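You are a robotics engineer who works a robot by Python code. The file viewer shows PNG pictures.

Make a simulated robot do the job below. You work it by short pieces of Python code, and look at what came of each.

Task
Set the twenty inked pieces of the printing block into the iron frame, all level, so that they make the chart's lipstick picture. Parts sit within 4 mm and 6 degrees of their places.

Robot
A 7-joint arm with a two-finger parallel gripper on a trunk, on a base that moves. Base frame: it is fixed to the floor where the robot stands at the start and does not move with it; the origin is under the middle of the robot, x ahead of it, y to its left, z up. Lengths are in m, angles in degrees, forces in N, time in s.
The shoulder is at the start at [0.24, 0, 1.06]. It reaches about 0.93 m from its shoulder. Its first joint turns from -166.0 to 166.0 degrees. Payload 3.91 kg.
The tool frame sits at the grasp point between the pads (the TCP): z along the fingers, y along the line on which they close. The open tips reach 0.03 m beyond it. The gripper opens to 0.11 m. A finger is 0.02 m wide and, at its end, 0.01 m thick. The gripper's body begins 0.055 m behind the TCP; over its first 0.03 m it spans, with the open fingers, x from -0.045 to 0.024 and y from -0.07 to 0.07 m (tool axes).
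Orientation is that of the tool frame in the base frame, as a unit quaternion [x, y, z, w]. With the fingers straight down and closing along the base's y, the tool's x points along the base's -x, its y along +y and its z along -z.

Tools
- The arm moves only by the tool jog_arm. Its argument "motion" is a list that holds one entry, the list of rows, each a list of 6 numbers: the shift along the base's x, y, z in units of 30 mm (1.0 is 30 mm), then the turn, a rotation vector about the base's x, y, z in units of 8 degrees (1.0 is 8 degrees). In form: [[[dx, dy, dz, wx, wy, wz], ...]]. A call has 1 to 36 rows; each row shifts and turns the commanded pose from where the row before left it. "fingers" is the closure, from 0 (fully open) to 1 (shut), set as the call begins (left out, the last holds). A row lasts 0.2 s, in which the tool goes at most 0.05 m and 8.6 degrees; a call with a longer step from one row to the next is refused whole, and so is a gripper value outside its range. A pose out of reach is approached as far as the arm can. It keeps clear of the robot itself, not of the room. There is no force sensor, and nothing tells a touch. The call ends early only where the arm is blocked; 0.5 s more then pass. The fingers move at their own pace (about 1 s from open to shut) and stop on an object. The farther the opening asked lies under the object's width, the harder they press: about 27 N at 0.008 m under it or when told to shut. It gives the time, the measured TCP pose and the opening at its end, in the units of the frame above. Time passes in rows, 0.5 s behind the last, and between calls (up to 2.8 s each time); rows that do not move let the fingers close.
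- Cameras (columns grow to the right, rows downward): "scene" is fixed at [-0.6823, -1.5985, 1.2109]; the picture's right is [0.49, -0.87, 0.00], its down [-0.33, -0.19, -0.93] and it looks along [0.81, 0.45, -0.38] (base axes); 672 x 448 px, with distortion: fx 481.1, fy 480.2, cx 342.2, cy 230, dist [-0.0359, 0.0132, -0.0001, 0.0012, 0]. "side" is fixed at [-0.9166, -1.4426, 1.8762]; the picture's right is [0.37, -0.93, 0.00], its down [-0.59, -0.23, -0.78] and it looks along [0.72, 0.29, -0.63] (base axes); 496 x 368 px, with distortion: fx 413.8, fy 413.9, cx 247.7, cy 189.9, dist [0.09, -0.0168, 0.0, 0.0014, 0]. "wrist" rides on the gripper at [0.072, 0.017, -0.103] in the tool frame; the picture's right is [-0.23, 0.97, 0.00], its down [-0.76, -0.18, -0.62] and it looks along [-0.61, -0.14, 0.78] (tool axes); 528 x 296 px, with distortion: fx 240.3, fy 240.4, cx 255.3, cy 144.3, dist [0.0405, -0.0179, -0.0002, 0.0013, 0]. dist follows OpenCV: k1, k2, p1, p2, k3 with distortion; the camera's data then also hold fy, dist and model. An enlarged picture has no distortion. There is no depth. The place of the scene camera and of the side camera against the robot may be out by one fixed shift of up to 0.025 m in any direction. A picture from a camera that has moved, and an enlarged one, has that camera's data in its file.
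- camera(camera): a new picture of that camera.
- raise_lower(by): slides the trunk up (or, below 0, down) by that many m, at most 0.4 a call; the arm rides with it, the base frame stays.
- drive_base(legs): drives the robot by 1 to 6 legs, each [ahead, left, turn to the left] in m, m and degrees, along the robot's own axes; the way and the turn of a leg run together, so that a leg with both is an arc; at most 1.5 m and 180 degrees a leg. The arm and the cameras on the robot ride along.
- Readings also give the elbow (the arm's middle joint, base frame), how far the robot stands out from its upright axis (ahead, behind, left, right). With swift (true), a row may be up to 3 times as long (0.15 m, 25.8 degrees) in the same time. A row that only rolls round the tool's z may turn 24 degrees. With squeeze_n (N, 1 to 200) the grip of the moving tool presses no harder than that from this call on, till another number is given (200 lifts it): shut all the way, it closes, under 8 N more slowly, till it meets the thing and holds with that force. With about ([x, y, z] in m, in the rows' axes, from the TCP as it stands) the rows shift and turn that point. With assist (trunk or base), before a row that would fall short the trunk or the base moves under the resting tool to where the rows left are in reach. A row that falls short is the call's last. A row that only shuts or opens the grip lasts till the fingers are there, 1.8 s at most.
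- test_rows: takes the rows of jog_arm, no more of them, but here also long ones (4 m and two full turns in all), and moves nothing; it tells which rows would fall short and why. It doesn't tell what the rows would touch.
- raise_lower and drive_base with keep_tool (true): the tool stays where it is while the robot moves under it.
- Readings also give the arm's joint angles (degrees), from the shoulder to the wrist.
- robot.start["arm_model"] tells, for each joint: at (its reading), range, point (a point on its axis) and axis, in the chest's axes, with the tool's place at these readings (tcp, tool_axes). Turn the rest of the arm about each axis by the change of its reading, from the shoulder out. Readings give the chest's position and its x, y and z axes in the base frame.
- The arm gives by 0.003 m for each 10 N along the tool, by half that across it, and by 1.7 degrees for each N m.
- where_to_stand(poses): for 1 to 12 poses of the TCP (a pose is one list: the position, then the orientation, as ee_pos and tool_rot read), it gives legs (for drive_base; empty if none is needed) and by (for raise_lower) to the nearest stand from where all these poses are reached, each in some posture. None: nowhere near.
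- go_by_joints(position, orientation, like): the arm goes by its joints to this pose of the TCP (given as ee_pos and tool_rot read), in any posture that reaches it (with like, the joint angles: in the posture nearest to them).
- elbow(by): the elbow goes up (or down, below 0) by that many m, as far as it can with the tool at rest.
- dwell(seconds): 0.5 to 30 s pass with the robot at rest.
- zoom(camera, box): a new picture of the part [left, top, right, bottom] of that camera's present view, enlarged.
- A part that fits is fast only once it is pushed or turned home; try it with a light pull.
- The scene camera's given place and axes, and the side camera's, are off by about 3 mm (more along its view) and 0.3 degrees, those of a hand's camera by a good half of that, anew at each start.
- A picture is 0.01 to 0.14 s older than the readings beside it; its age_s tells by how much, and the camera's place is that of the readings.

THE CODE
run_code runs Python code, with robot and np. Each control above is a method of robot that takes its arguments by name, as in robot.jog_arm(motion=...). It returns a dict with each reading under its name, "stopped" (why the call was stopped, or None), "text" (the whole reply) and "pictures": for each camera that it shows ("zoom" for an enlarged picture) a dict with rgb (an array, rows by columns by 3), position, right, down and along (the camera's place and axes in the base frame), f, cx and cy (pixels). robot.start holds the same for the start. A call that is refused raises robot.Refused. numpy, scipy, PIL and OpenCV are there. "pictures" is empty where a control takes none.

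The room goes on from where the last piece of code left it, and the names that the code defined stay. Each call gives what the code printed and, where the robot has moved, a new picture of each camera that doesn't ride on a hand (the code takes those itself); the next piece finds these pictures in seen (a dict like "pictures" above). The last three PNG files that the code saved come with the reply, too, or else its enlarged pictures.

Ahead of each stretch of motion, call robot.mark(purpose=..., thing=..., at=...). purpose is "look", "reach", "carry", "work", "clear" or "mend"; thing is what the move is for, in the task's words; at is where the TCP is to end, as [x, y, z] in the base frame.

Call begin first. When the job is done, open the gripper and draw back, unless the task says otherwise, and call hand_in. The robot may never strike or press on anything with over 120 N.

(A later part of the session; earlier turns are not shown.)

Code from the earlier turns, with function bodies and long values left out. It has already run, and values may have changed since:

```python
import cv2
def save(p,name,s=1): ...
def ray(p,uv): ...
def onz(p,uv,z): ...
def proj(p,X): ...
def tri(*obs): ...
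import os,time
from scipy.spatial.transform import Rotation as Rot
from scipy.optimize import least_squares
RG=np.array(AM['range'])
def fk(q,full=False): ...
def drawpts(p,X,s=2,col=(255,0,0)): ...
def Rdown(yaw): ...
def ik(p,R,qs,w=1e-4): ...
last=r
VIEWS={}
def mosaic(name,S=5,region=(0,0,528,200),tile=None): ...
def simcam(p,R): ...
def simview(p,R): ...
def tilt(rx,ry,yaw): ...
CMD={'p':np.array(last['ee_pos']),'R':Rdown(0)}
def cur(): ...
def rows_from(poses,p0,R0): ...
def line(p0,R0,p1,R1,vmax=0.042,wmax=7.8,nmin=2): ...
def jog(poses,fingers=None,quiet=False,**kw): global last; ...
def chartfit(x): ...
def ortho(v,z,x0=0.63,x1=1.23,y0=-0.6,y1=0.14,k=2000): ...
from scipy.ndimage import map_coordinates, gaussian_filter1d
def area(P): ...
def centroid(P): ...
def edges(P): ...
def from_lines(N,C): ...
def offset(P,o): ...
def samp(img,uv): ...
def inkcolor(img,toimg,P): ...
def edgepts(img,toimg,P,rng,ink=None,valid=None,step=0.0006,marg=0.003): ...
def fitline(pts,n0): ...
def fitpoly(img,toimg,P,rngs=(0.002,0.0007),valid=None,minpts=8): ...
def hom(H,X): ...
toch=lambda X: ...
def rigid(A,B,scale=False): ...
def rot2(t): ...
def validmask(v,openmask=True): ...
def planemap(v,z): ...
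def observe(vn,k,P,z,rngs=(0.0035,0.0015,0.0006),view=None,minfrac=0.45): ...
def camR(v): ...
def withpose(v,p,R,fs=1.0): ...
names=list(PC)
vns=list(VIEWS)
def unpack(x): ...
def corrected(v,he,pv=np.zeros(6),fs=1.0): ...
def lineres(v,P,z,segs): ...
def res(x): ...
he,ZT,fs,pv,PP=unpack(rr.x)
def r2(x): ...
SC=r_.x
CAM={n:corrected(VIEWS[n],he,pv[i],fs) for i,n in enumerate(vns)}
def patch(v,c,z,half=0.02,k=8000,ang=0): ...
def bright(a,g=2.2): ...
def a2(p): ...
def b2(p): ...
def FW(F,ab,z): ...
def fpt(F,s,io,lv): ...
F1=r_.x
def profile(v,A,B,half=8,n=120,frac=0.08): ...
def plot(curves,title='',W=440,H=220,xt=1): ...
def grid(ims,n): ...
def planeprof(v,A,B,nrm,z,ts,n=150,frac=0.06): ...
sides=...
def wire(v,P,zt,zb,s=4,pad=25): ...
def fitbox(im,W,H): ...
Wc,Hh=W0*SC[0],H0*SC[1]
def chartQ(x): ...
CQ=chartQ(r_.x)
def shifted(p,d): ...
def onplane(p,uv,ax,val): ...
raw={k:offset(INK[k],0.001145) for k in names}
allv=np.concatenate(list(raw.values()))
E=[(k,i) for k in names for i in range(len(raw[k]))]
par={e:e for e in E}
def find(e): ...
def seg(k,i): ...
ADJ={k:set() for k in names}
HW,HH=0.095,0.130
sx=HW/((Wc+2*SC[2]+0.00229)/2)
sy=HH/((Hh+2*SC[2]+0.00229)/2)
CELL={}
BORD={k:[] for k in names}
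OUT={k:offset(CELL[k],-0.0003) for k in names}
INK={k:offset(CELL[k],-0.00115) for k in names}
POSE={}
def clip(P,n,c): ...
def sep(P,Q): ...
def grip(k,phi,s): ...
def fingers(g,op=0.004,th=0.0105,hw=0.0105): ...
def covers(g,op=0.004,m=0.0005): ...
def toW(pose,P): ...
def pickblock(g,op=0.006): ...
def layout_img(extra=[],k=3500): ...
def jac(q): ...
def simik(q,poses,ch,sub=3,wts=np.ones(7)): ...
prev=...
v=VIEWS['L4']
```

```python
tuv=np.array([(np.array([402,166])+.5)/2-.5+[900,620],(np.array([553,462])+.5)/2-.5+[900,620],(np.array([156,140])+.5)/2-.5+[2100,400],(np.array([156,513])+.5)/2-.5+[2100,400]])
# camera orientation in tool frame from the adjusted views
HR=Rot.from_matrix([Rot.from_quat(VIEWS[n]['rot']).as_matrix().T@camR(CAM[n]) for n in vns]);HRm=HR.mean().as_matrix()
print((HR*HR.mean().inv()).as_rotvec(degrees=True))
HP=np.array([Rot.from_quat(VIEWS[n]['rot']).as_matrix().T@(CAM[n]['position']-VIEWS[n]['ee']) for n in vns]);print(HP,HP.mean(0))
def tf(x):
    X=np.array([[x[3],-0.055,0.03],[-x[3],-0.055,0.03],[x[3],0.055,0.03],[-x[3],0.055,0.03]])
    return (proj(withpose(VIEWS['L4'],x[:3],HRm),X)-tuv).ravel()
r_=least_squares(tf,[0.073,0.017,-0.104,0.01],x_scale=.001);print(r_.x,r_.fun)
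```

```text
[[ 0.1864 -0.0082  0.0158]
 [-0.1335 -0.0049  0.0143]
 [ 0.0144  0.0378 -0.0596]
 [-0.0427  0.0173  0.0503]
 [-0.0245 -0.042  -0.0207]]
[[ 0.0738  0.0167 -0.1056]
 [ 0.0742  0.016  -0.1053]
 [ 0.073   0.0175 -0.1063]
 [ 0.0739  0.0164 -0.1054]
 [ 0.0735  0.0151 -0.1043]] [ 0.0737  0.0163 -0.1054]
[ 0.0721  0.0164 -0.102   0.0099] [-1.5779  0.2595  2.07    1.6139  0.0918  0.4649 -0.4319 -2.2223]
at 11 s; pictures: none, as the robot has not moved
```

```python
FR=np.array([F1[0]+0.0000,F1[1]-0.0001,F1[2]]);ZFL=0.778;ZRIM=0.787;ZTOP=0.792;ZIN=0.798
def tri_pts(A,B,C,n=30): return np.array([A+(B-A)*i/n+(C-A)*j/n for i in range(n+1) for j in range(n+1-i)])
c0,c1,c2,c3=CQ+np.array([[.001,0,.001],[-.0015,0,.001],[-.0015,0,0],[.001,0,0]]);back=np.array([0,-0.87,-0.5])*0.004
OB=[]
for o_ in (0*back,back):
    OB+=[tri_pts(c0+o_,c1+o_,c2+o_,30),tri_pts(c0+o_,c2+o_,c3+o_,30),np.linspace(c1+o_,c2+o_,120),np.linspace(c0+o_,c1+o_,80)]
for x in(1.016,1.138): OB.append(tri_pts(np.array([x,-0.165,0.776]),np.array([x-0.005,-0.305,0.776]),np.array([x-0.003,-0.255,0.96]),15))
OB=np.concatenate(OB)
BODY=np.array([[0.024,-0.057],[0.024,0.057],[-0.024,0.057],[-0.045,0.015],[-0.045,-0.015],[-0.024,-0.057]])
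bd,bn,bL=edges(BODY);bc=(bn*BODY).sum(1)
def capsule(X,A,B,r):
    t=np.clip((X-A)@(B-A)/((B-A)@(B-A)),0,1);return np.linalg.norm(X-A-t[:,None]*(B-A),axis=1)-r
def handdist(X,p,R,w):
    T=(X-p)@R;z=T[:,2];rr=np.hypot(T[:,0],T[:,1])
    def pr(d,z0,z1): dz=np.maximum(z0-z,z-z1);return np.where((d>0)&(dz>0),np.hypot(d,dz),np.maximum(d,dz))
    return {'body':pr((T[:,:2]@bn.T-bc).max(1),-0.102,-0.055).min(),'fing':pr(np.maximum(abs(T[:,0])-0.012,abs(T[:,1])-w/2-0.016),-0.065,0.03).min(),
     'flange':pr(rr-0.037,-0.145,-0.1).min(),'wrist':pr(rr-0.055,-0.26,-0.145).min(),'cam':capsule(T,np.array([0.081,0.02,-0.113]),np.array([0.078,0.018,-0.125]),0.026).min()}
WALL=np.array([[1.25+(y+0.07)*0.04,y,z] for y in np.arange(-0.7,0.2,0.01) for z in np.arange(0.77,1.15,0.01)])
def clear(p,R,w,q=None,ch=None):
    d=handdist(OB,p,R,w)
    if p[0]>1.08: d['wall']=min(handdist(WALL,p,R,w).values())
    if q is not None:
        pts=fk(q,True)[2]+ch;d['fore']=capsule(OB,pts[3],pts[5],0.06).min()
    k=min(d,key=d.get);return d[k],k
def toolR(yaw,lean=0): return Rdown(yaw)@Rot.from_euler('y',-lean,degrees=True).as_matrix()   # lean>0: gripper leans toward its camera side
print(toolR(0,10)[:,2])
def exactphi(k,deg):
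    d,n,L=edges(OUT[k]);an=list(np.arctan2(n[:,1],n[:,0]))
    for i in range(len(n)):
        for j in range(i):
            if n[i]@n[j]<-0.85: b=n[i]-n[j];an.append(np.arctan2(b[1],b[0]))
    an=(np.array(an)-np.radians(deg)+np.pi/2)%np.pi-np.pi/2
    return np.radians(deg)+an[np.argmin(abs(an))]
PLAN=[('cream3',34.3,0.002,0.0075),('teal3',-85.2,0.002,0.008),('teal4',-79.6,0.011,0.008),('cream2',0,-0.010,0.008),('cream5',0,0.004,0.008),('red',0,-0.004,0.005),('cream4',-83.4,0.003,0.008),('teal1',0,-0.005,0.008),('teal2',0,-0.002,0.008),('cream1',0,0.002,0.008),
('pink',-89.7,0.003,0.008),('yellow',0,0,0.005),('bL1',0,-0.005,0.008),('bL2',0,0.009,0.008),('bB1',78.7,-0.006,0.008),('bB2',-90,0,0.008),('bR2',79.7,-0.021,0.008),('bR1',0,0.003,0.008),('purple',0,0,0.005),('maroon',0,0,0.005)]
G={}
for k,phi,s,D_ in PLAN: G[k]=grip(k,exactphi(k,phi),s);G[k]['D']=D_
def tcp_for(g,pose,ztop,yaw,lean=0):
    R=toolR(yaw,lean);tip=np.r_[toW(pose,g['c']),ztop-g['D']];return tip-0.03*R[:,2],R
ch=np.array([0.371,-0.209,1.15]);qn=np.array([-50,105,110,110,95,70,100.]);done=[]
for k,_,_,_ in PLAN:
    g=G[k];yp=np.degrees(g['phi']+FR[2])-90;dl=(np.degrees(FR[2]-POSE[k][2])+180)%360-180
    s=f"{k:7s} w{g['w']*1e3:.0f} {g['T'][0][0]}{g['T'][1][0]} com{g['com']*1e3:.0f} d{dl:5.0f} blocked by {[c for c in covers(g) if c in done]} pick {[c for c in pickblock(g) if c not in done]}"
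    for y in(yp%180,yp%180-180):
        p1,R1=tcp_for(g,FR,ZIN,y);p0,R0=tcp_for(g,POSE[k],ZTOP,y-dl)
        c1_=clear(p1,R1,g['w']+.008);c2_=clear(p1+[0,0,0.025],R1,g['w']);c0_=clear(p0,R0,g['w']+0.016)
        s+=f" | place {y:.0f} pick {(y-dl+180)%360-180:.0f} cl {c1_[0]*1e3:.0f}/{c2_[0]*1e3:.0f}{c1_[1]} {c0_[0]*1e3:.0f}{c0_[1]}"
    print(s,np.round(p0[:2],3),np.round(p1[:2],3));done.append(k)
save(layout_img([(f,(255,0,0) if G[k]['D']>0.006 else (0,0,255)) for k in G for f in fingers(G[k],0)]),'a.png')
```

```text
[ 0.1736  0.     -0.9848]
cream3  w41 vf com2 d  -11 blocked by [] pick [] | place 32 pick 43 cl -5/-7body 38fing | place -148 pick -137 cl -0/-5body 38fing [ 1.012 -0.057] [ 0.939 -0.208]
teal3   w46 ww com8 d  -33 blocked by [] pick [] | place 92 pick 125 cl 14/18fing 155fing | place -88 pick -55 cl 14/18fing 149cam [ 0.999 -0.517] [ 0.927 -0.161]
teal4   w36 ww com2 d  142 blocked by [] pick [] | place 98 pick -43 cl -2/-2wrist 81wall | place -82 pick 137 cl -2/-2wrist 66wall [ 1.083 -0.517] [ 0.928 -0.278]
cream2  w72 ff com1 d -155 blocked by [] pick [] | place 178 pick -28 cl 26/14cam 105fing | place -2 pick 152 cl 39/39wrist 91cam [ 0.909 -0.043] [ 0.886 -0.282]
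cream5  w73 ff com0 d  -75 blocked by [] pick [] | place 178 pick -108 cl 19/30cam 62cam | place -2 pick 72 cl 55/61body 92wrist [ 0.898 -0.401] [ 0.886 -0.165]
red     w43 ff com0 d  149 blocked by ['cream2', 'cream5'] pick [] | place 178 pick 29 cl -12/-13cam 74wall | place -2 pick -151 cl 42/46wrist 30wall [1.119 0.053] [ 0.889 -0.224]
cream4  w34 ww com6 d  -22 blocked by [] pick [] | place 94 pick 117 cl 114/112body 9wall | place -86 pick -63 cl 114/114body 9wall [ 1.18  -0.077] [ 0.805 -0.157]
teal1   w73 ff com0 d   93 blocked by [] pick [] | place 178 pick 85 cl 54/61cam 136fing | place -2 pick -95 cl 105/106body 136fing [ 0.803 -0.397] [ 0.835 -0.163]
teal2   w72 ff com0 d   28 blocked by [] pick [] | place 178 pick 149 cl 44/36cam 214fing | place -2 pick -31 cl 73/73wrist 214fing [ 0.803 -0.5  ] [ 0.853 -0.28 ]
cream1  w72 ff com2 d   91 blocked by [] pick [] | place 178 pick 86 cl 77/71cam 182fing | place -2 pick -94 cl 113/113wrist 182fing [0.825 0.059] [ 0.812 -0.279]
pink    w31 vf com5 d -105 blocked by [] pick [] | place 88 pick -167 cl 127/127body 25wall | place -92 pick 13 cl 127/127body 50fing [ 1.102 -0.404] [ 0.798 -0.223]
yellow  w43 ff com0 d -102 blocked by ['teal1', 'teal2'] pick [] | place 178 pick -80 cl 33/33cam 179body | place -2 pick 100 cl 87/90wrist 154cam [1.016 0.055] [ 0.843 -0.222]
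bL1     w62 ff com0 d   65 blocked by [] pick [] | place 178 pick 113 cl 120/124cam 236wrist | place -2 pick -67 cl 175/175body 236wrist [ 0.71  -0.388] [ 0.766 -0.155]
bL2     w62 ff com6 d   44 blocked by [] pick [] | place 178 pick 134 cl 151/154cam 167fing | place -2 pick -46 cl 207/207body 167fing [ 0.904 -0.513] [ 0.734 -0.153]
bB1     w38 ww com3 d -142 blocked by [] pick [] | place 76 pick -142 cl 214/217body 47fing | place -104 pick 38 cl 214/217body 47fing [ 1.102 -0.048] [ 0.704 -0.199]
bB2     w41 fv com1 d  109 blocked by [] pick [] | place 88 pick -21 cl 218/218body 299body | place -92 pick 159 cl 218/218body 262cam [0.73  0.068] [ 0.706 -0.249]
bR2     w50 ww com12 d  -99 blocked by [] pick [] | place 77 pick 176 cl 195/195body 60fing | place -103 pick -4 cl 191/194body 60fing [ 1.013 -0.414] [ 0.706 -0.302]
bR1     w62 ff com0 d   33 blocked by [] pick [] | place 178 pick 145 cl 119/115cam 143cam | place -2 pick -35 cl 158/158wrist 186body [ 0.791 -0.056] [ 0.767 -0.282]
purple  w38 ff com0 d -107 blocked by ['bL1', 'bL2'] pick [] | place 178 pick -75 cl 121/122cam 199body | place -2 pick 105 cl 176/178wrist 170cam [0.924 0.064] [ 0.755 -0.205]
maroon  w25 ff com0 d  149 blocked by ['bR1', 'bR2', 'purple'] pick [] | place 178 pick 28 cl 122/121cam 298wrist | place -2 pick -152 cl 173/174wrist 262cam [ 0.707 -0.502] [ 0.754 -0.237]
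at 11 s; pictures: a.png
```

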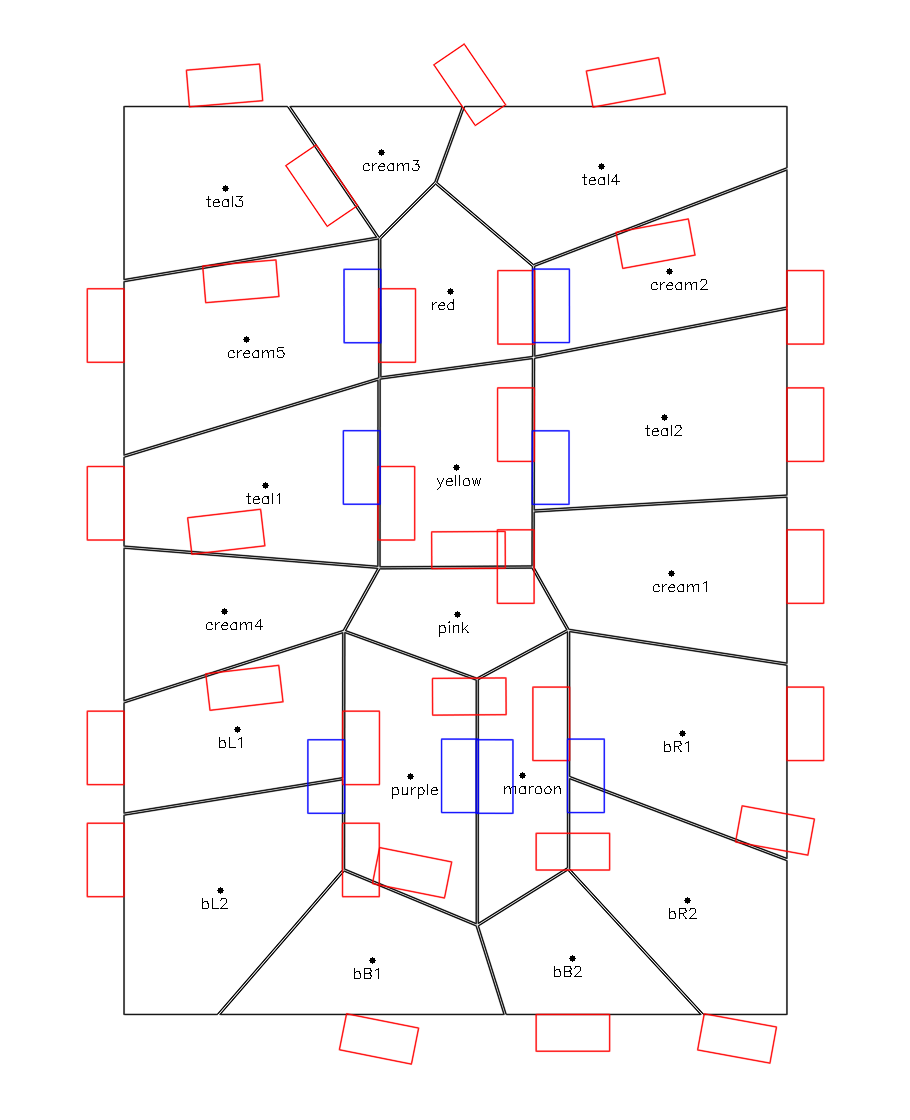

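```python
def handdist(X,p,R,w):
    T=(X-p)@R;z=T[:,2];rr=np.hypot(T[:,0],T[:,1])
    def pr(d,z0,z1): dz=np.maximum(z0-z,z-z1);return np.where((d>0)&(dz>0),np.hypot(d,dz),np.maximum(d,dz))
    return {'body':pr((T[:,:2]@bn.T-bc).max(1),-0.102,-0.055).min(),'fing':pr(np.maximum(abs(T[:,0])-0.012,abs(T[:,1])-w/2-0.016),-0.065,0.03).min(),
     'flange':pr(rr-0.037,-0.145,-0.1).min(),'wrist':pr(rr-0.052,-0.26,-0.145).min(),'cam':capsule(T,np.array([0.081,0.02,-0.113]),np.array([0.078,0.018,-0.125]),0.026).min()}
for phi,s in[(34.3,0.002),(34.3,-0.001),(-20,0.0),(-20,-0.003)]:
    g=grip('cream3',exactphi('cream3',phi),s);g['D']=0.007;y=np.degrees(g['phi']+FR[2])+90
    print(phi,s,np.round(np.array(g['I'])*1e3,1).tolist(),[(l,[round(clear(tcp_for(g,FR,ZIN+dz,y,l)[0],toolR(y,l),0.05)[0]*1e3) for dz in(0,0.03)]) for l in(0,10,14,18)])
def simik(q,poses,ch,soft=12):
    q=np.array(q,float);Q=[]
    for P,Rr in poses:
        for it in range(25):
            p,R,J=jac(q);e=np.r_[P-ch-p,Rot.from_matrix(Rr@R.T).as_rotvec()]
            over=np.maximum(q-(RG[:,1]-soft),0)-np.maximum(RG[:,0]+soft-q,0)
            if np.linalg.norm(e)<2e-5 and it>0:break
            Ji=J.T@np.linalg.inv(J@J.T+1e-6*np.eye(6));dq=np.degrees(Ji@e)
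            if it<2: dq+=(np.eye(7)-Ji@J)@(-over*0.9)
            dq*=min(1,4/max(np.abs(dq).max(),1e-9));q=q+dq
        Q.append(q.copy())
    return np.array(Q)
def blend(W,r=0.05,ds=0.002):
    W=[np.array(w_,float) for w_ in W];W=[W[0]]+[b for a,b in zip(W,W[1:]) if np.linalg.norm(a-b)>1e-6];out=[W[0]]
    def lin(b):
        a=out[-1];n=max(1,int(np.linalg.norm(b-a)/ds));out.extend(a+(b-a)*t for t in np.linspace(0,1,n+1)[1:])
    for i in range(1,len(W)-1):
        a,b,c=W[i-1:i+2];la,lc=np.linalg.norm(a-b),np.linalg.norm(c-b)
        ri=r[i-1] if isinstance(r,list) else r
        A=b+(a-b)/la*min(ri,la*(0.6 if i==1 else 0.5));C=b+(c-b)/lc*min(ri,lc*(0.6 if i==len(W)-2 else 0.5));lin(A)
        out.extend((1-t)**2*A+2*t*(1-t)*b+t*t*C for t in np.linspace(0,1,40)[1:])
    lin(W[-1]);return np.array(out)
def path(W,Rf,turn,r=0.07,v=0.04,w=8.0,hold=(0.015,0.01),v0=0.012,v1=0.008):
    """W: tip waypoints; Rf(t): orientation for t in 0..1; returns TCP poses, one per row"""
    X=blend(W,r);s=np.r_[0,np.cumsum(np.linalg.norm(np.diff(X,axis=0),axis=1))];ss=np.linspace(0,s[-1],600);X=np.c_[[np.interp(ss,s,X[:,i]) for i in range(3)]].T;L=s[-1]
    t=np.clip((ss-min(hold[0],L/4))/(L-min(hold[0],L/4)-min(hold[1],L/4)),0,1);t=gaussian_filter1d(t,8,mode='nearest');t=(t-t[0])/(t[-1]-t[0])
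    vs=np.minimum(v,np.minimum(np.sqrt(v0**2+2*0.014*ss),np.sqrt(v1**2+2*0.010*(L-ss))))
    dt=np.maximum(np.diff(ss)/vs[1:],np.diff(t)*turn/w);T=np.r_[0,np.cumsum(dt)];n=max(1,int(np.ceil(T[-1])));Ts=np.linspace(0,T[-1],n+1)[1:]
    out=[]
    for a in Ts:
        R=Rf(float(np.interp(a,T,t)));out.append((np.array([np.interp(a,T,X[:,i]) for i in range(3)])-0.03*R[:,2],R))
    return out
def tipnow(): return CMD['p']+0.03*CMD['R'][:,2]
def check(poses,w,test=True):
    ch=np.array(last['chest position']);Q=simik(last['joint angles'],poses,ch)
    cl=[clear(p,R,w,q,ch) for (p,R),q in zip(poses,Q)];i=int(np.argmin([c[0] for c in cl]))
    marg=np.minimum(Q-RG[:,0],RG[:,1]-Q).min(0)
    print('rows',len(poses),'clear %.0f mm %s at row %d'%(cl[i][0]*1e3,cl[i][1],i),'end %.0f'%(cl[-1][0]*1e3),'q end',np.round(Q[-1]),'margins',np.round(marg),'max step',np.round(np.abs(np.diff(np.r_[[last['joint angles']],Q],axis=0)).max()))
    if test: 
        t=robot.test_rows(motion=[rows_from(poses,CMD['p'],CMD['R'])])['text'];print(t)
        return cl[i][0],t.startswith('every row is in reach')
    return cl[i][0],marg.min()>0
G['cream3']=grip('cream3',exactphi('cream3',34.3),0.002);G['cream3']['D']=0.007
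g=G['cream3'];yaw=np.degrees(g['phi']+POSE['cream3'][2])+90;Rg=toolR(yaw,14);tip=np.r_[toW(POSE['cream3'],g['c']),ZTOP+0.028]
rv=Rot.from_matrix(Rg@CMD['R'].T).as_rotvec();Ra=CMD['R'].copy()
poses=path([tipnow(),tip+[-0.01,0.005,0.07],tip],lambda t:Rot.from_rotvec(rv*t).as_matrix()@Ra,np.degrees(np.linalg.norm(rv)),hold=(0,0.02))
print(yaw,check(poses,0.11))
```

```text
34.3 0.002 [[-1.9, -1.9], [-7.5, 11.5]] [(0, [-5, -7]), (10, [11, 9]), (14, [17, 14]), (18, [23, 20])]
34.3 -0.001 [[-1.9, -1.9], [-10.5, 8.5]] [(0, [-3, -4]), (10, [14, 12]), (14, [20, 17]), (18, [25, 23])]
-20 0.0 [[-2.7, 9.5], [3.4, 3.4]] [(0, [1, 7]), (10, [17, 23]), (14, [19, 24]), (18, [19, 24])]
-20 -0.003 [[-2.7, 6.5], [3.4, 3.4]] [(0, [4, 10]), (10, [20, 26]), (14, [21, 27]), (18, [21, 27])]
rows 10 clear 38 mm fing at row 9 end 38 q end [-62.  88. 103.  99. 109.  76.  96.] margins [81. 33. 44. 44. 55. 15.  7.] max step 11.0
every row is in reach
42.92829360017741 (np.float64(0.03761181485805102), True)
at 11 s; pictures: scene, side
```

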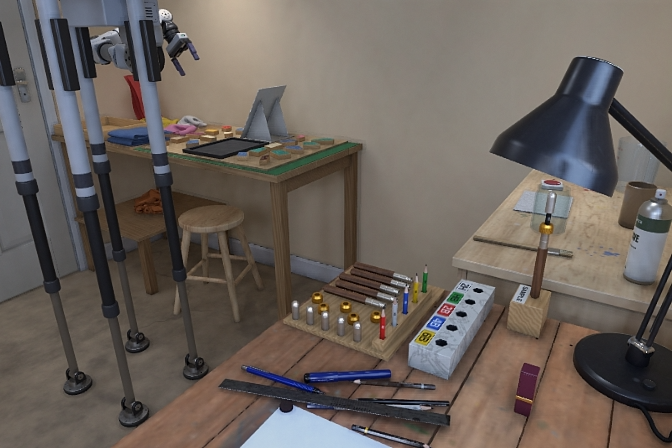

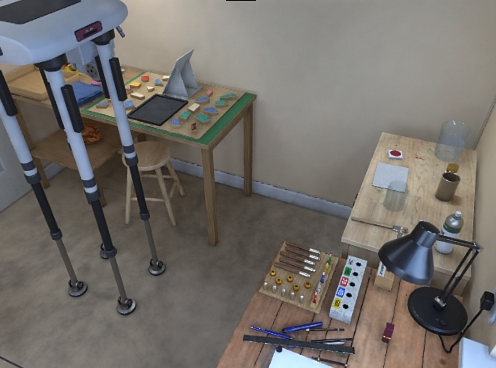

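```python
G['cream3']=grip('cream3',exactphi('cream3',34.3),0.0);G['cream3']['D']=0.007
g=G['cream3'];yaw=np.degrees(g['phi']+POSE['cream3'][2])+90;Rg=toolR(yaw,12);tip=np.r_[toW(POSE['cream3'],g['c']),ZTOP+0.022]
rv=Rot.from_matrix(Rg@CMD['R'].T).as_rotvec();Ra=CMD['R'].copy()
poses=path([tipnow(),tip+[-0.01,0.005,0.07],tip],lambda t:Rot.from_rotvec(rv*t).as_matrix()@Ra,np.degrees(np.linalg.norm(rv)),hold=(0,0.02))
def fl(x): return [round(float(a),4) for a in x]
robot.mark(purpose='reach',thing='the small cream piece of the top row',at=fl(tcp_for(g,POSE['cream3'],ZTOP,yaw,12)[0]))
jog(poses,fingers=1-(g['w']+0.016)/0.11);CMD['yaw']=yaw;CMD['lean']=12
v=mosaic('cream3_h',S=3,region=(0,0,528,205));save(v,'a.png')
```

```text
t 13.7 n 10 p [ 1.006  -0.0632  0.8429] err mm [-0.4 -1.1 -0.4] deg [-0.15 -0.02 -0.02] w 0.0563 q [-60.4, 90.0, 106.0, 97.3, 104.5, 72.3, 96.5] elb [0.6789, 0.0864, 1.1442] ch [0.3715, -0.2081, 1.1541] None
at 14 s; pictures: scene, side, a.png
```

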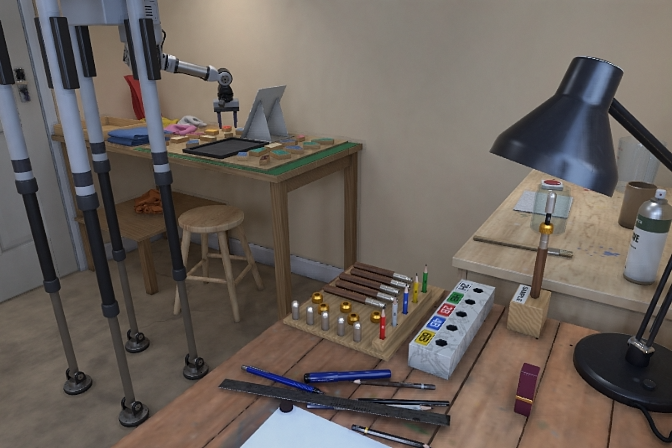

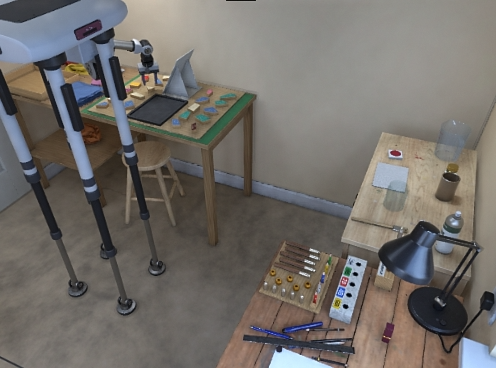

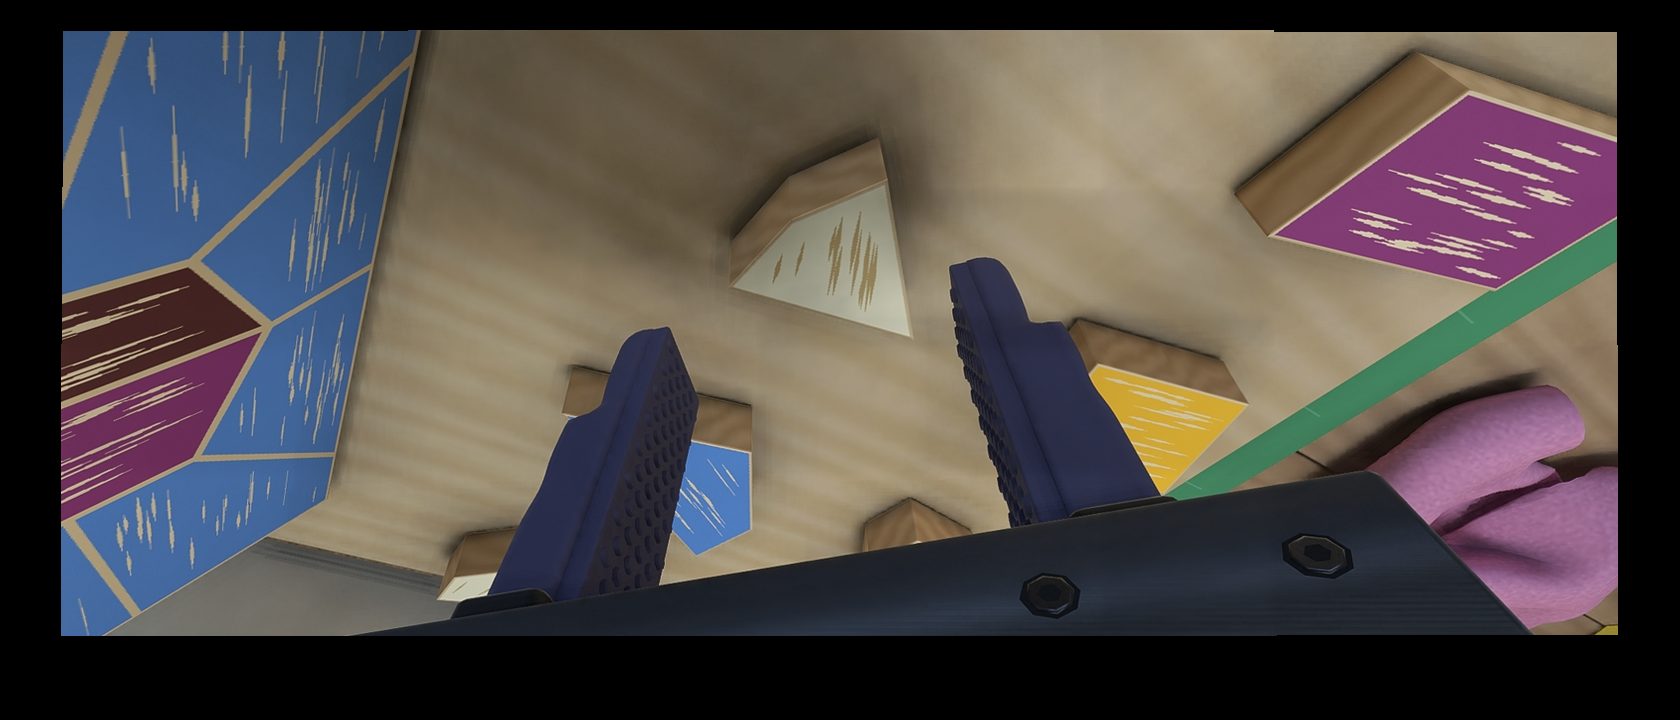

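```python
HE={'p':np.array([0.0728,0.0164,-0.1035]),'R':HRm}
def box(x,y,z): return np.array([[a,b,c] for a in x for b in y for c in z])
def gripmask(v,w,grow=3):
    c=withpose(v,HE['p'],HE['R']);m=np.zeros(v['rgb'].shape[:2],np.uint8)
    B=[box((-0.024,0.0245),(-0.058,0.058),(-0.07,-0.054))]
    for s in(1,-1):
        B+=[box((-0.0105,0.0105),(s*(w/2-0.0003),s*(w/2+0.011)),(0,0.0305)),box((-0.0105,0.0105),(s*(w/2-0.0003),s*(w/2+0.0165)),(-0.045,0.008)),box((-0.0125,0.0125),(s*(w/2-0.002),s*(w/2+0.017)),(-0.06,-0.041))]
    for b in B: cv2.fillConvexPoly(m,cv2.convexHull(proj(c,b).astype(np.int32)),1)
    return cv2.dilate(m,np.ones((2*grow+1,2*grow+1),np.uint8))
def setvalid(v):
    v['valid']=cv2.erode(((v['rgb'].sum(2)>0)&(gripmask(v,v['width'])==0)).astype(np.uint8),np.ones((5,5),np.uint8)).astype(np.float32)
def camfrom(v):
    Rt=Rot.from_quat(v['rot']).as_matrix();return withpose(v,v['ee']+Rt@HE['p'],Rt@HE['R'])
def prism_mask(c,P,z0,z1,m):
    X=np.r_[np.c_[P,np.full(len(P),z0)],np.c_[P,np.full(len(P),z1)]]
    if ((X-c['position'])@c['along']).min()>0.01: cv2.fillConvexPoly(m,cv2.convexHull(np.clip(proj(c,X),-5000,5000).astype(np.int32)),1)
FP=dict(ha=0.0956,hb=0.1306,rim=0.013,ze=0.7865)
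def frame_line(F,fp,sn,io):
    s0,s1,nn=sides[sn];h=np.array([fp['ha'],fp['hb']])+(fp['rim'] if io=='out' else 0)
    return toW(F,h*s0),toW(F,h*s1),rot2(F[2])@nn
def frame_obs(c,valid,F=None,rng=0.002):
    F=FR if F is None else F;out=[];ts=np.arange(-rng-0.0006,rng+0.0006,0.00005)
    for sn in sides:
        for io in('in','out'):
            A,B,n=frame_line(F,FP,sn,io);off=(c['position'][:2]-A)@n
            if off>(-0.012 if io=='in' else -0.003): continue      # inner wall seen / outer edge is a silhouette
            L=np.linalg.norm(B-A);d=(B-A)/L;pts=[]
            for s in np.arange(0.006,L-0.012,0.006):
                X=A+(s+np.linspace(0,0.006,12))[:,None,None]*d+ts[None,:,None]*n;X3=np.c_[X.reshape(-1,2),np.full(X.size//2,FP['ze'])]
                if ((X3-c['position'])@c['along']).min()<0.03: continue
                uv=proj(c,X3).reshape(12,-1,2)
                if samp(valid,uv).min()<0.99: continue
                pr=samp(c['rgb'],uv).mean((0,2));gr=gaussian_filter1d(pr,3,order=1,mode='nearest');j=np.argmax(gr[8:-8])+8
                if j<=8 or j>=len(gr)-9: continue
                if pr[min(j+12,len(pr)-1)]-pr[max(j-12,0)]<(10 if io=='in' else 25): continue
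                t=ts[j]+0.00005*0.5*(gr[j-1]-gr[j+1])/(gr[j-1]-2*gr[j]+gr[j+1]);pts.append(A+(s+0.003)*d+t*n)
            if len(pts)>=4:
                pts=np.array(pts);nn,cc,inl=fitline(pts,n)
                if inl.sum()>=max(4,0.6*len(pts)) and nn@n>0.9995:
                    dd=np.array([-nn[1],nn[0]]);s=pts[inl]@dd;a,b=np.percentile(s,[10,90])
                    out.append((sn,io,proj(c,np.c_[[nn*cc+dd*a,nn*cc+dd*b],[FP['ze']]*2])))
    return out
def segres(c,A,B,uv,n=None):
    """distance (m, at the line's range) of pixel rays from the 3D line A-B, signed along n"""
    d=ray(c,uv);e=(B-A)/np.linalg.norm(B-A);N=np.cross(A-c['position'],e);N/=np.linalg.norm(N)
    if n is not None and N[:2]@n<0:N=-N
    return d@N*c['f']
def piece_res(c,P3,segs):
    r=[]
    for i,s in segs.items():
        A,B=P3[i],P3[(i+1)%len(P3)];e=B-A;r+=list(segres(c,A,B,s,np.array([e[1],-e[0]])))
    return np.array(r)
def lift(P,z): return np.c_[P,np.full(len(P),z)]
VO={}
def collect(vn,c,loose):
    v=VIEWS[vn];setvalid(v);c['valid']=v['valid'];po={}
    for k in loose:
        o_=observe(vn,k,toW(POSE[k],INK[k]),ZTOP,rngs=(0.0025,0.001,0.0006),view=c,minfrac=0.3)
        if o_ and len(o_[1])>=2: po[k]=o_[1]
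    m=np.zeros(v['valid'].shape,np.uint8)
    for k in loose: prism_mask(c,offset(toW(POSE[k],OUT[k]),0.002),0.772,ZTOP,m)
    VO[vn]=dict(p=po,f=frame_obs(c,v['valid']*(1-m)));print(vn,{k:len(s) for k,s in po.items()},[(a,b) for a,b,_ in VO[vn]['f']])
for vn in vns: collect(vn,CAM[vn],names)
CAM['cream3_h']=camfrom(VIEWS['cream3_h']);collect('cream3_h',CAM['cream3_h'],names)
v=VIEWS['cream3_h'];im=v['rgb'].copy();im[v['valid']==0]//=2;im[...,0][(v['valid']==0)]+=60
for k,s in VO['cream3_h']['p'].items():
    for u in np.concatenate(list(s.values())): cv2.circle(im,tuple((u*16).astype(int)),30,(255,0,0),-1,cv2.LINE_AA,4)
    cv2.polylines(im,[(proj(CAM['cream3_h'],lift(toW(POSE[k],INK[k]),ZTOP))*16).astype(np.int32)],True,(0,255,0),1,cv2.LINE_AA,4)
save(im,'a.png')
save(np.hstack([bright(v['rgb'][300:450,600:750],2.2),bright(v['rgb'][235:385,900:1050],2.2)]),'b.png',5)
```

```text
L0 {'cream3': 2, 'cream2': 4, 'bR1': 2, 'cream5': 4, 'bL2': 4, 'teal2': 4, 'maroon': 4, 'red': 3} [('left', 'in'), ('left', 'out')]
L1 {'yellow': 2, 'purple': 4, 'cream1': 3, 'cream2': 4, 'bR1': 4, 'pink': 3, 'bR2': 5, 'cream5': 4, 'teal1': 4, 'teal4': 5, 'teal3': 4, 'bL2': 5, 'teal2': 4} [('top', 'in'), ('top', 'out'), ('left', 'in'), ('left', 'out')]
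L2 {'cream2': 4, 'bR1': 3, 'bR2': 2, 'teal1': 3, 'bL2': 3, 'teal2': 4, 'bL1': 4, 'maroon': 4, 'bB2': 4} [('right', 'in'), ('right', 'out'), ('top', 'in'), ('top', 'out'), ('left', 'in'), ('left', 'out')]
L3 {'yellow': 4, 'purple': 3, 'cream1': 5, 'bB1': 3, 'cream3': 4, 'cream2': 4, 'bR1': 4, 'bR2': 5, 'cream5': 4, 'teal1': 4, 'teal4': 5, 'teal3': 4, 'bL2': 5, 'bL1': 3, 'bB2': 3} [('right', 'in'), ('right', 'out'), ('top', 'in'), ('top', 'out')]
L4 {'yellow': 4, 'purple': 2, 'bB1': 4, 'cream3': 4, 'bR2': 5, 'cream5': 4, 'teal4': 4, 'teal3': 4, 'bL2': 5, 'cream4': 4} [('right', 'in'), ('right', 'out'), ('top', 'in'), ('top', 'out')]
cream3_h {'purple': 3, 'cream3': 2} []
at 14 s; pictures: a.png, b.png
```

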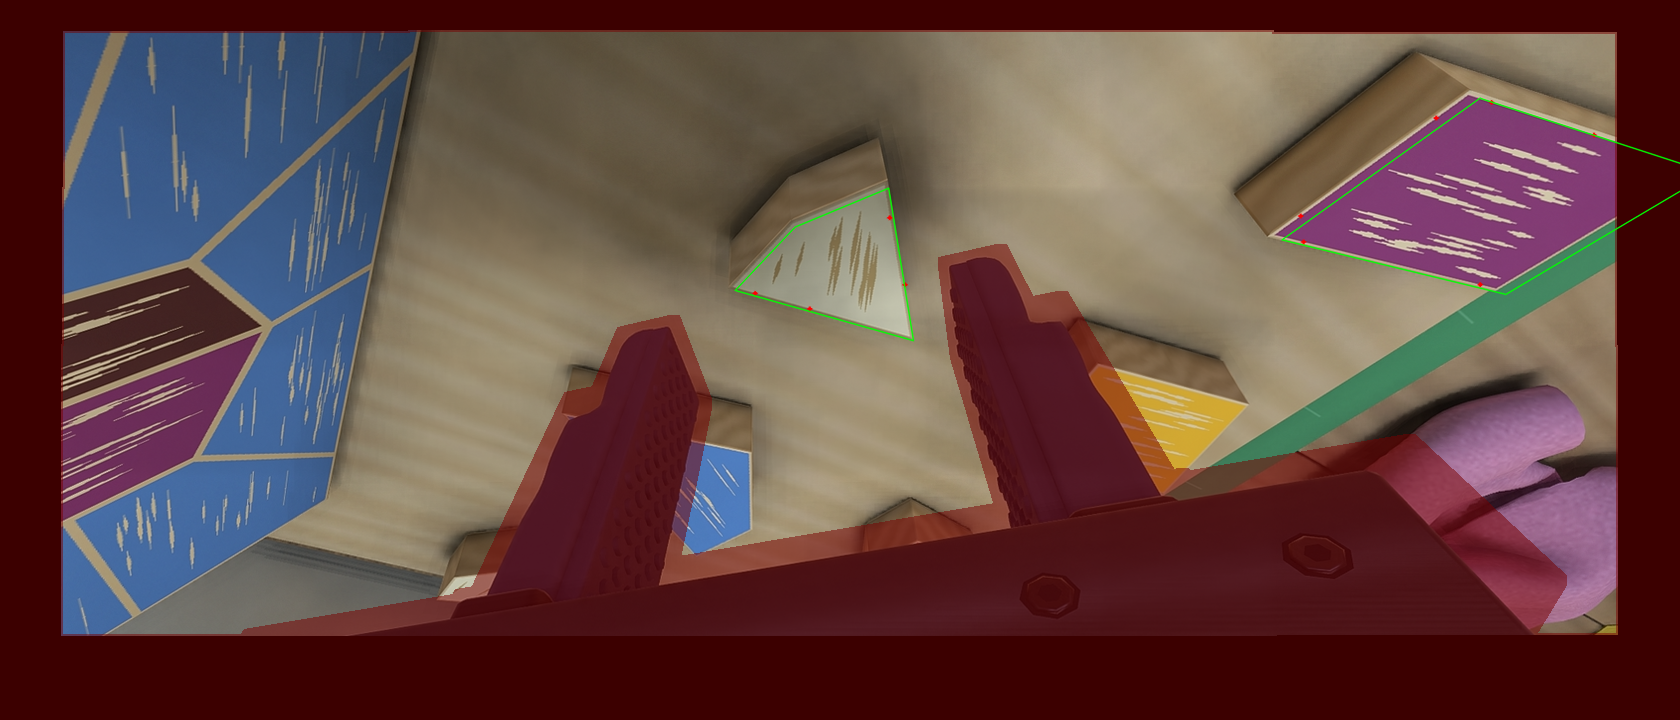

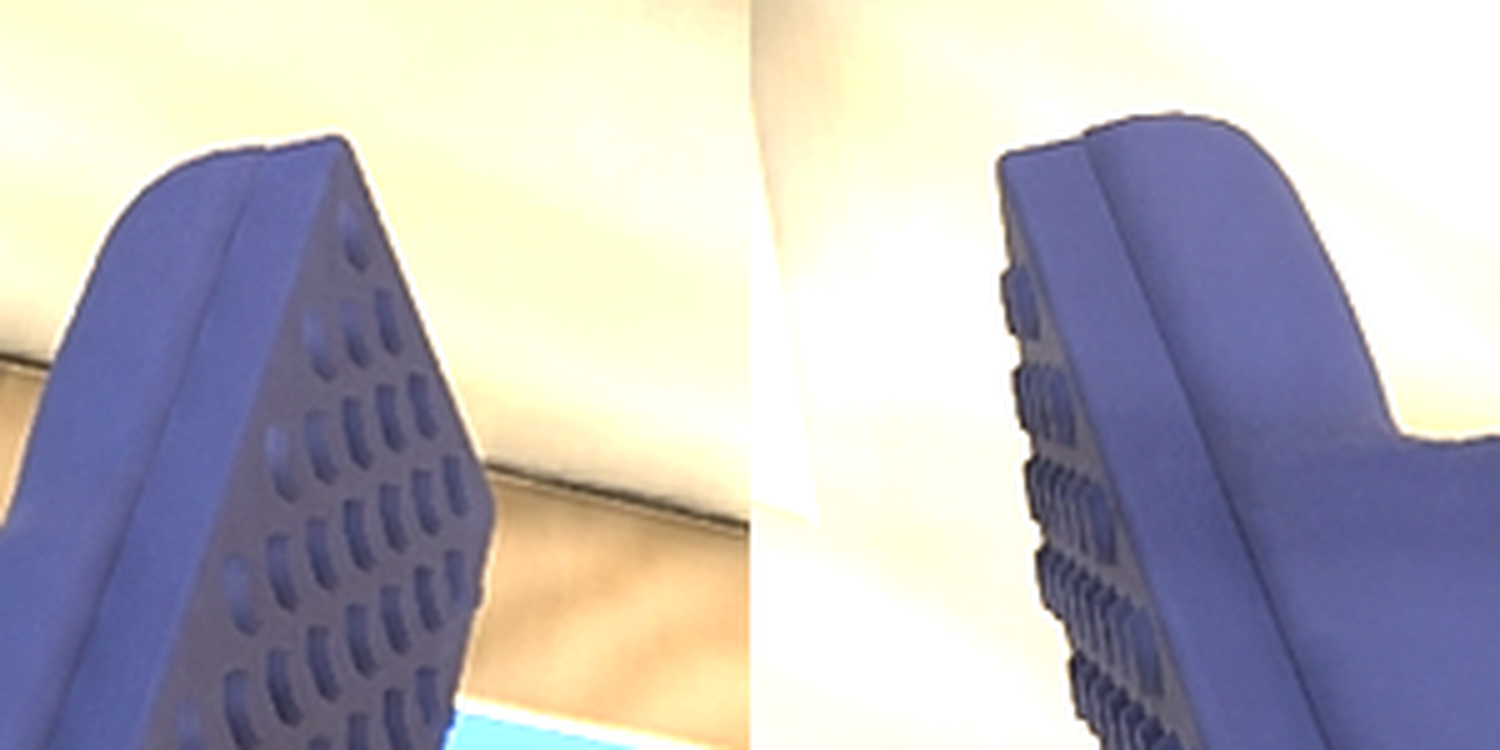

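```python
from scipy.ndimage import median_filter
def edgepts(img,toimg,P,rng,ink=None,valid=None,step=0.0006,marg=0.0025):
    d,n,L=edges(P);dt=0.00004;ts=np.arange(-rng-0.0018,rng+0.0012,dt);out=[];nin=int(0.0014/dt)
    for i in range(len(P)):
        ss=np.arange(min(marg,L[i]*.25),L[i]-min(marg,L[i]*.25),step)
        X=P[i]+ss[:,None,None]*d[i]+ts[None,:,None]*n[i]
        uv=toimg(X.reshape(-1,2)).reshape(len(ss),len(ts),2)
        ok=np.ones(len(ss),bool) if valid is None else samp(valid,uv).min(1)>0.99
        if ok.sum()<8: out.append(np.zeros((0,2)));continue
        s=samp(img,uv[ok]);ss=ss[ok]
        loc=median_filter(np.median(s[:,:nin],1),size=(11,1),mode='nearest')
        if ink is not None:
            cs=(loc@ink)/np.linalg.norm(loc,axis=1)/np.linalg.norm(ink);rt=np.linalg.norm(loc,axis=1)/np.linalg.norm(ink);good=(cs>0.993)&(rt>0.55)&(rt<1.6)
        else: good=np.ones(len(ss),bool)
        nl=np.linalg.norm(loc,axis=1);dist=np.linalg.norm(s-loc[:,None],axis=2)/np.where(nl<120,200,nl)[:,None]
        cream=ink is not None and ink.min()/ink.max()>0.7
        t0,t1=(0.05,0.09) if cream else (0.11,0.2)
        pts=[]
        for j in np.where(good)[0]:
            dj=dist[j];ins=np.where((dj<t0)&(ts<rng))[0]
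            if len(ins)<12: continue
            runs=np.split(ins,np.where(np.diff(ins)>1)[0]+1);e=max(runs,key=len)
            if len(e)<15: continue
            e=e[-1];seg=dj[e:e+(14 if cream else 18)]
            if e+18>len(dj) or seg.max()<t1: continue
            base=np.median(dj[max(0,e-25):e+1]);top=np.percentile(seg,85);h=(base+top)/2
            a=max(e-10,0);kk=np.where(dj[a:e+18]>h)[0]
            if len(kk)==0 or kk[0]==0: continue
            kk=a+kk[0];pts.append(P[i]+ss[j]*d[i]+(ts[kk-1]+(h-dj[kk-1])/(dj[kk]-dj[kk-1])*dt)*n[i])
        out.append(np.array(pts).reshape(-1,2))
    return out
def gripmask(v,w,grow=3):
    c=withpose(v,HE['p'],HE['R']);m=np.zeros(v['rgb'].shape[:2],np.uint8)
    B=[box((-0.024,0.0225),(-0.057,0.057),(-0.07,-0.055))]
    for s in(1,-1):
        B+=[box((-0.0102,0.0102),(s*(w/2-0.0003),s*(w/2+0.0105)),(0,0.03)),box((-0.0102,0.0102),(s*(w/2-0.0003),s*(w/2+0.016)),(-0.045,0.007)),box((-0.012,0.012),(s*(w/2-0.001),s*(w/2+0.017)),(-0.06,-0.043))]
    for b in B: cv2.fillConvexPoly(m,cv2.convexHull(proj(c,b).astype(np.int32)),1)
    return cv2.dilate(m,np.ones((2*grow+1,2*grow+1),np.uint8))
for vn in list(CAM): collect(vn,CAM[vn],names)
TIPS=[('L4',np.array([[1,-1],[-1,-1],[1,1],[-1,1]]),tuv),('cream3_h',np.array([[1,-1],[-1,-1],[1,1]]),np.array([(np.array([346,132])+.5)/5-.5+[600,300],(np.array([497,508])+.5)/5-.5+[600,300],(np.array([246,155])+.5)/5-.5+[900,235]]))]
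def rv(x): return Rot.from_rotvec(x).as_matrix()
def lg(R): return Rot.from_matrix(R).as_rotvec()
def bundle(vlist,verbose=True):
    global ZTOP,FR
    ks=[k for k in names if any(k in VO[n]['p'] for n in vlist)]
    base={n:(CAM[n]['position'].copy(),camR(CAM[n])) for n in vlist};HR0=HE['R'].copy()
    def un(x):
        o={};o['hp']=x[:3];o['hR']=HR0@rv(x[3:6]);o['dp']=x[6:9];o['dr']=x[9:12];o['z']=x[12];o['sc']=1+x[13];o['F']=x[14:17];o['fp']=dict(ha=x[17],hb=x[18],rim=x[19],ze=x[20]);o['pad']=x[21:23];o['fs']=1+x[23]
        o['v']=x[24:24+6*len(vlist)].reshape(-1,6);o['k']=x[24+6*len(vlist):].reshape(-1,4);return o
    def res(x,split=False):
        o=un(x);R1=[];R2=[];R3=[];R4=[]
        PW={k:lift(toW(o['k'][i],(INK[k]+DINK[k]*o['k'][i,3])*o['sc']),o['z']) for i,k in enumerate(ks)}
        for i,n in enumerate(vlist):
            v=VIEWS[n];p=base[n][0]+o['v'][i,:3];R=rv(o['v'][i,3:])@base[n][1];c=withpose(v,p,R,o['fs']);sg=0.35*v['f']/961
            for k,s in VO[n]['p'].items():
                rng=np.linalg.norm(PW[k][0]-p);R1.append(piece_res(c,PW[k],s)/np.hypot(0.3,0.00008*c['f']/rng))
            for sn,io,uv in VO[n]['f']:
                A,B,nn=frame_line(o['F'],o['fp'],sn,io);A,B=lift(np.array([A,B]),o['fp']['ze']);R2.append(segres(c,A,B,uv,nn)/np.hypot(0.4,0.0001*c['f']/np.linalg.norm((A+B)/2-p)))
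            Rt=Rot.from_quat(v['rot']).as_matrix();Rd=camR(v)
            R3+=[(v['ee']+Rt@o['hp']-p)/0.0005,lg(Rt@o['hR']@R.T)/np.radians(0.1),(v['position']+Rd@o['dp']-p)/0.0008,lg(Rd@rv(o['dr'])@R.T)/np.radians(0.07)]
        for n,s,uv in TIPS:
            X=np.c_[s[:,0]*o['pad'][0],s[:,1]*(VIEWS[n]['width']/2+o['pad'][1]),np.full(len(s),0.03)];R4.append(((proj(withpose(VIEWS[n],o['hp'],o['hR'],o['fs']),X)-uv)/(1.5*VIEWS[n]['f']/961)).ravel())
        R4+=[o['dp']/0.0017,o['dr']/np.radians(0.2),[x[13]/0.003,(x[21]-0.01)/0.0003,(x[22]-0.0003)/0.0006,x[23]/0.001,(x[18]-x[17]-0.035)/0.0005],o['k'][:,3]/0.0002,np.ravel([(o['k'][i,:3]-POSE[k])/[.005,.005,.05] for i,k in enumerate(ks)])]
        R=[np.concatenate(r) for r in(R1,R2,R3,R4)]
        return R if split else np.concatenate(R)
    x0=np.r_[HE['p'],np.zeros(9),ZTOP,0,FR,FP['ha'],FP['hb'],FP['rim'],FP['ze'],0.01,0.0003,0,np.zeros(6*len(vlist)),np.ravel([np.r_[POSE[k],0] for k in ks])]
    r=least_squares(res,x0,x_scale=0.001,loss='soft_l1',f_scale=2.0,max_nfev=15);o=un(r.x);sd=np.sqrt(np.diag(np.linalg.inv(r.jac.T@r.jac)))
    S=res(r.x,True);print('rms',[round(float(np.sqrt((s**2).mean())),2) for s in S])
    for n_,a,b in[('hp',0,3),('dp',6,9),('z',12,13),('sc',13,14),('F',14,17),('fp',17,21),('pad',21,23),('fs',23,24)]: print(n_,np.round(r.x[a:b]*1e3,2),'+-',np.round(sd[a:b]*1e3,2))
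    print('ink offs',{k:round(o['k'][i,3]*1e3,2) for i,k in enumerate(ks)})
    print(np.round(S[2].reshape(-1,12)*np.repeat([.5,.1,.8,.07],3),2))
    HE.update(p=o['hp'],R=o['hR'],dp=o['dp'],dr=o['dr']);ZTOP=o['z'];FR=o['F'].copy();FP.update(o['fp'])
    for i,k in enumerate(ks): POSE[k]=o['k'][i,:3].copy();BIAS[k]=o['k'][i,3]
    for i,n in enumerate(vlist): CAM[n]=withpose(VIEWS[n],base[n][0]+o['v'][i,:3],rv(o['v'][i,3:])@base[n][1],o['fs'])
    return o
DINK={k:(offset(INK[k],0.001)-INK[k])/0.001 for k in names};BIAS={}
t=time.time();BO=bundle(list(CAM));print(time.time()-t)
```

```text
L0 {'cream3': 3, 'cream2': 4, 'bR1': 2, 'cream5': 4, 'bL2': 5, 'teal2': 4, 'maroon': 4, 'red': 3} [('left', 'in'), ('left', 'out')]
L1 {'yellow': 3, 'purple': 4, 'cream1': 3, 'cream2': 4, 'bR1': 4, 'pink': 3, 'bR2': 5, 'cream5': 4, 'teal1': 4, 'teal4': 5, 'teal3': 4, 'bL2': 5, 'teal2': 4} [('top', 'in'), ('top', 'out'), ('left', 'in'), ('left', 'out')]
L2 {'cream2': 4, 'bR1': 3, 'bR2': 3, 'teal1': 3, 'bL2': 3, 'teal2': 4, 'bL1': 4, 'maroon': 4, 'bB2': 4} [('right', 'in'), ('right', 'out'), ('top', 'in'), ('top', 'out'), ('left', 'in'), ('left', 'out')]
L3 {'yellow': 3, 'purple': 4, 'cream1': 5, 'bB1': 4, 'cream3': 4, 'cream2': 4, 'bR1': 4, 'bR2': 5, 'cream5': 4, 'teal1': 4, 'teal4': 5, 'teal3': 4, 'bL2': 5, 'bL1': 3, 'bB2': 3, 'red': 4} [('right', 'in'), ('right', 'out'), ('top', 'in'), ('top', 'out')]
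L4 {'yellow': 4, 'purple': 2, 'bB1': 4, 'cream3': 4, 'bR2': 5, 'cream5': 4, 'teal4': 4, 'teal3': 4, 'bL2': 5, 'cream4': 4} [('right', 'in'), ('right', 'out'), ('top', 'in'), ('top', 'out')]
cream3_h {'purple': 3, 'bB1': 2, 'cream3': 4} []
rms [0.65, 0.23, 0.71, 0.47]
hp [  73.13   16.74 -103.96] +- [0.33 0.18 0.53]
dp [ 0.27  0.04 -0.41] +- [0.44 0.43 0.66]
z [790.47] +- [0.57]
sc [0.56] +- [1.4]
F [  817.41  -220.19 -1610.73] +- [0.65 0.28 0.94]
fp [ 95.74 130.74  13.16 784.9 ] +- [0.14 0.52 0.09 0.59]
pad [9.94 0.89] +- [0.12 0.19]
fs [0.22] +- [0.71]
ink offs {'yellow': np.float64(-0.08), 'purple': np.float64(-0.23), 'cream1': np.float64(0.16), 'bB1': np.float64(-0.01), 'cream3': np.float64(0.04), 'cream2': np.float64(0.14), 'bR1': np.float64(0.02), 'pink': np.float64(0.05), 'bR2': np.float64(-0.19), 'cream5': np.float64(-0.06), 'teal1': np.float64(-0.17), 'teal4': np.float64(-0.3), 'teal3': np.float64(-0.34), 'bL2': np.float64(-0.17), 'teal2': np.float64(-0.07), 'bL1': np.float64(-0.11), 'maroon': np.float64(-0.08), 'bB2': np.float64(-0.08), 'cream4': np.float64(-0.02), 'red': np.float64(-0.31)}
[[-0.04  0.05 -0.12  0.15 -0.03 -0.   -0.36 -0.26  0.74  0.02  0.08  0.  ]
 [ 0.41  0.42  0.07 -0.12 -0.04  0.01 -0.13  0.12 -0.73  0.01  0.03  0.05]
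 [-0.38 -0.65 -0.6  -0.03 -0.02 -0.09 -0.04  1.11  0.32  0.03  0.03 -0.05]
 [ 0.45  0.16  0.26 -0.05 -0.03  0.03  0.02 -0.26  0.05 -0.05 -0.08 -0.02]
 [-0.19  0.59  0.31 -0.03 -0.01 -0.03 -0.09 -1.58  0.59  0.01 -0.05 -0.02]
 [ 0.16 -0.68 -0.28 -0.08  0.07  0.17 -0.07  0.93 -0.17 -0.01 -0.07  0.05]]
66.86271667480469
at 14 s; pictures: none, as the robot has not moved
```

```python
ZRIM=FP['ze']+0.0006;ZFL=ZTOP-0.014;ZIN=ZFL+0.02
def truetool(c):
    R=camR(c)@HE['R'].T;return c['position']-R@HE['p'],R
def cmderr(c,pr=True):
    p,R=truetool(c);e=(p+0.03*R[:,2])-tipnow();a=lg(R@CMD['R'].T)
    if pr: print('tip true-cmd mm',np.round(e*1e3,2),'rot deg',np.round(np.degrees(a),2))
    return e,a
e,a=cmderr(CAM['cream3_h'])
k='cream3';g=G[k];yaw=np.degrees(g['phi']+POSE[k][2])+90
tip=np.r_[toW(POSE[k],g['c']),ZTOP-g['D']]-0.6*e
def yl(y0,l0,y1,l1): return lambda t:toolR(y0+(y1-y0)*t,l0+(l1-l0)*t)
poses=path([tipnow(),tip],yl(CMD['yaw'],12,yaw,12),1,v=0.015,v1=0.004);print(len(poses),tip)
jog(poses);CMD['yaw']=yaw
jog([(CMD['p'],CMD['R'])],fingers=1.0,squeeze_n=14)
v=mosaic('cream3_g',S=3,region=(100,0,440,180));save(v['rgb'][:600,300:1400],'a.png',1.3)
```

```text
tip true-cmd mm [-0.24 -0.54  0.01] rot deg [-0.06 -0.08 -0.19]
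3 [ 1.0116 -0.0571  0.7835]
t 14.8 n 3 p [ 1.0063 -0.0614  0.8139] err mm [-0.8 -0.1  1.1] deg [ 0.01 -0.08 -0.05] w 0.0563 q [-59.7, 87.7, 108.4, 95.4, 106.7, 70.1, 96.5] elb [0.6785, 0.0858, 1.1296] ch [0.3714, -0.2081, 1.1541] None
t 16.3 n 1 p [ 1.0063 -0.0612  0.814 ] err mm [-0.8  0.1  1.2] deg [ 0.01 -0.08 -0.05] w 0.0394 q [-59.8, 87.7, 108.4, 95.4, 106.7, 70.0, 96.5] elb [0.6809, 0.0862, 1.1301] ch [0.3714, -0.2081, 1.1541] None
at 16 s; pictures: scene, side, a.png
```

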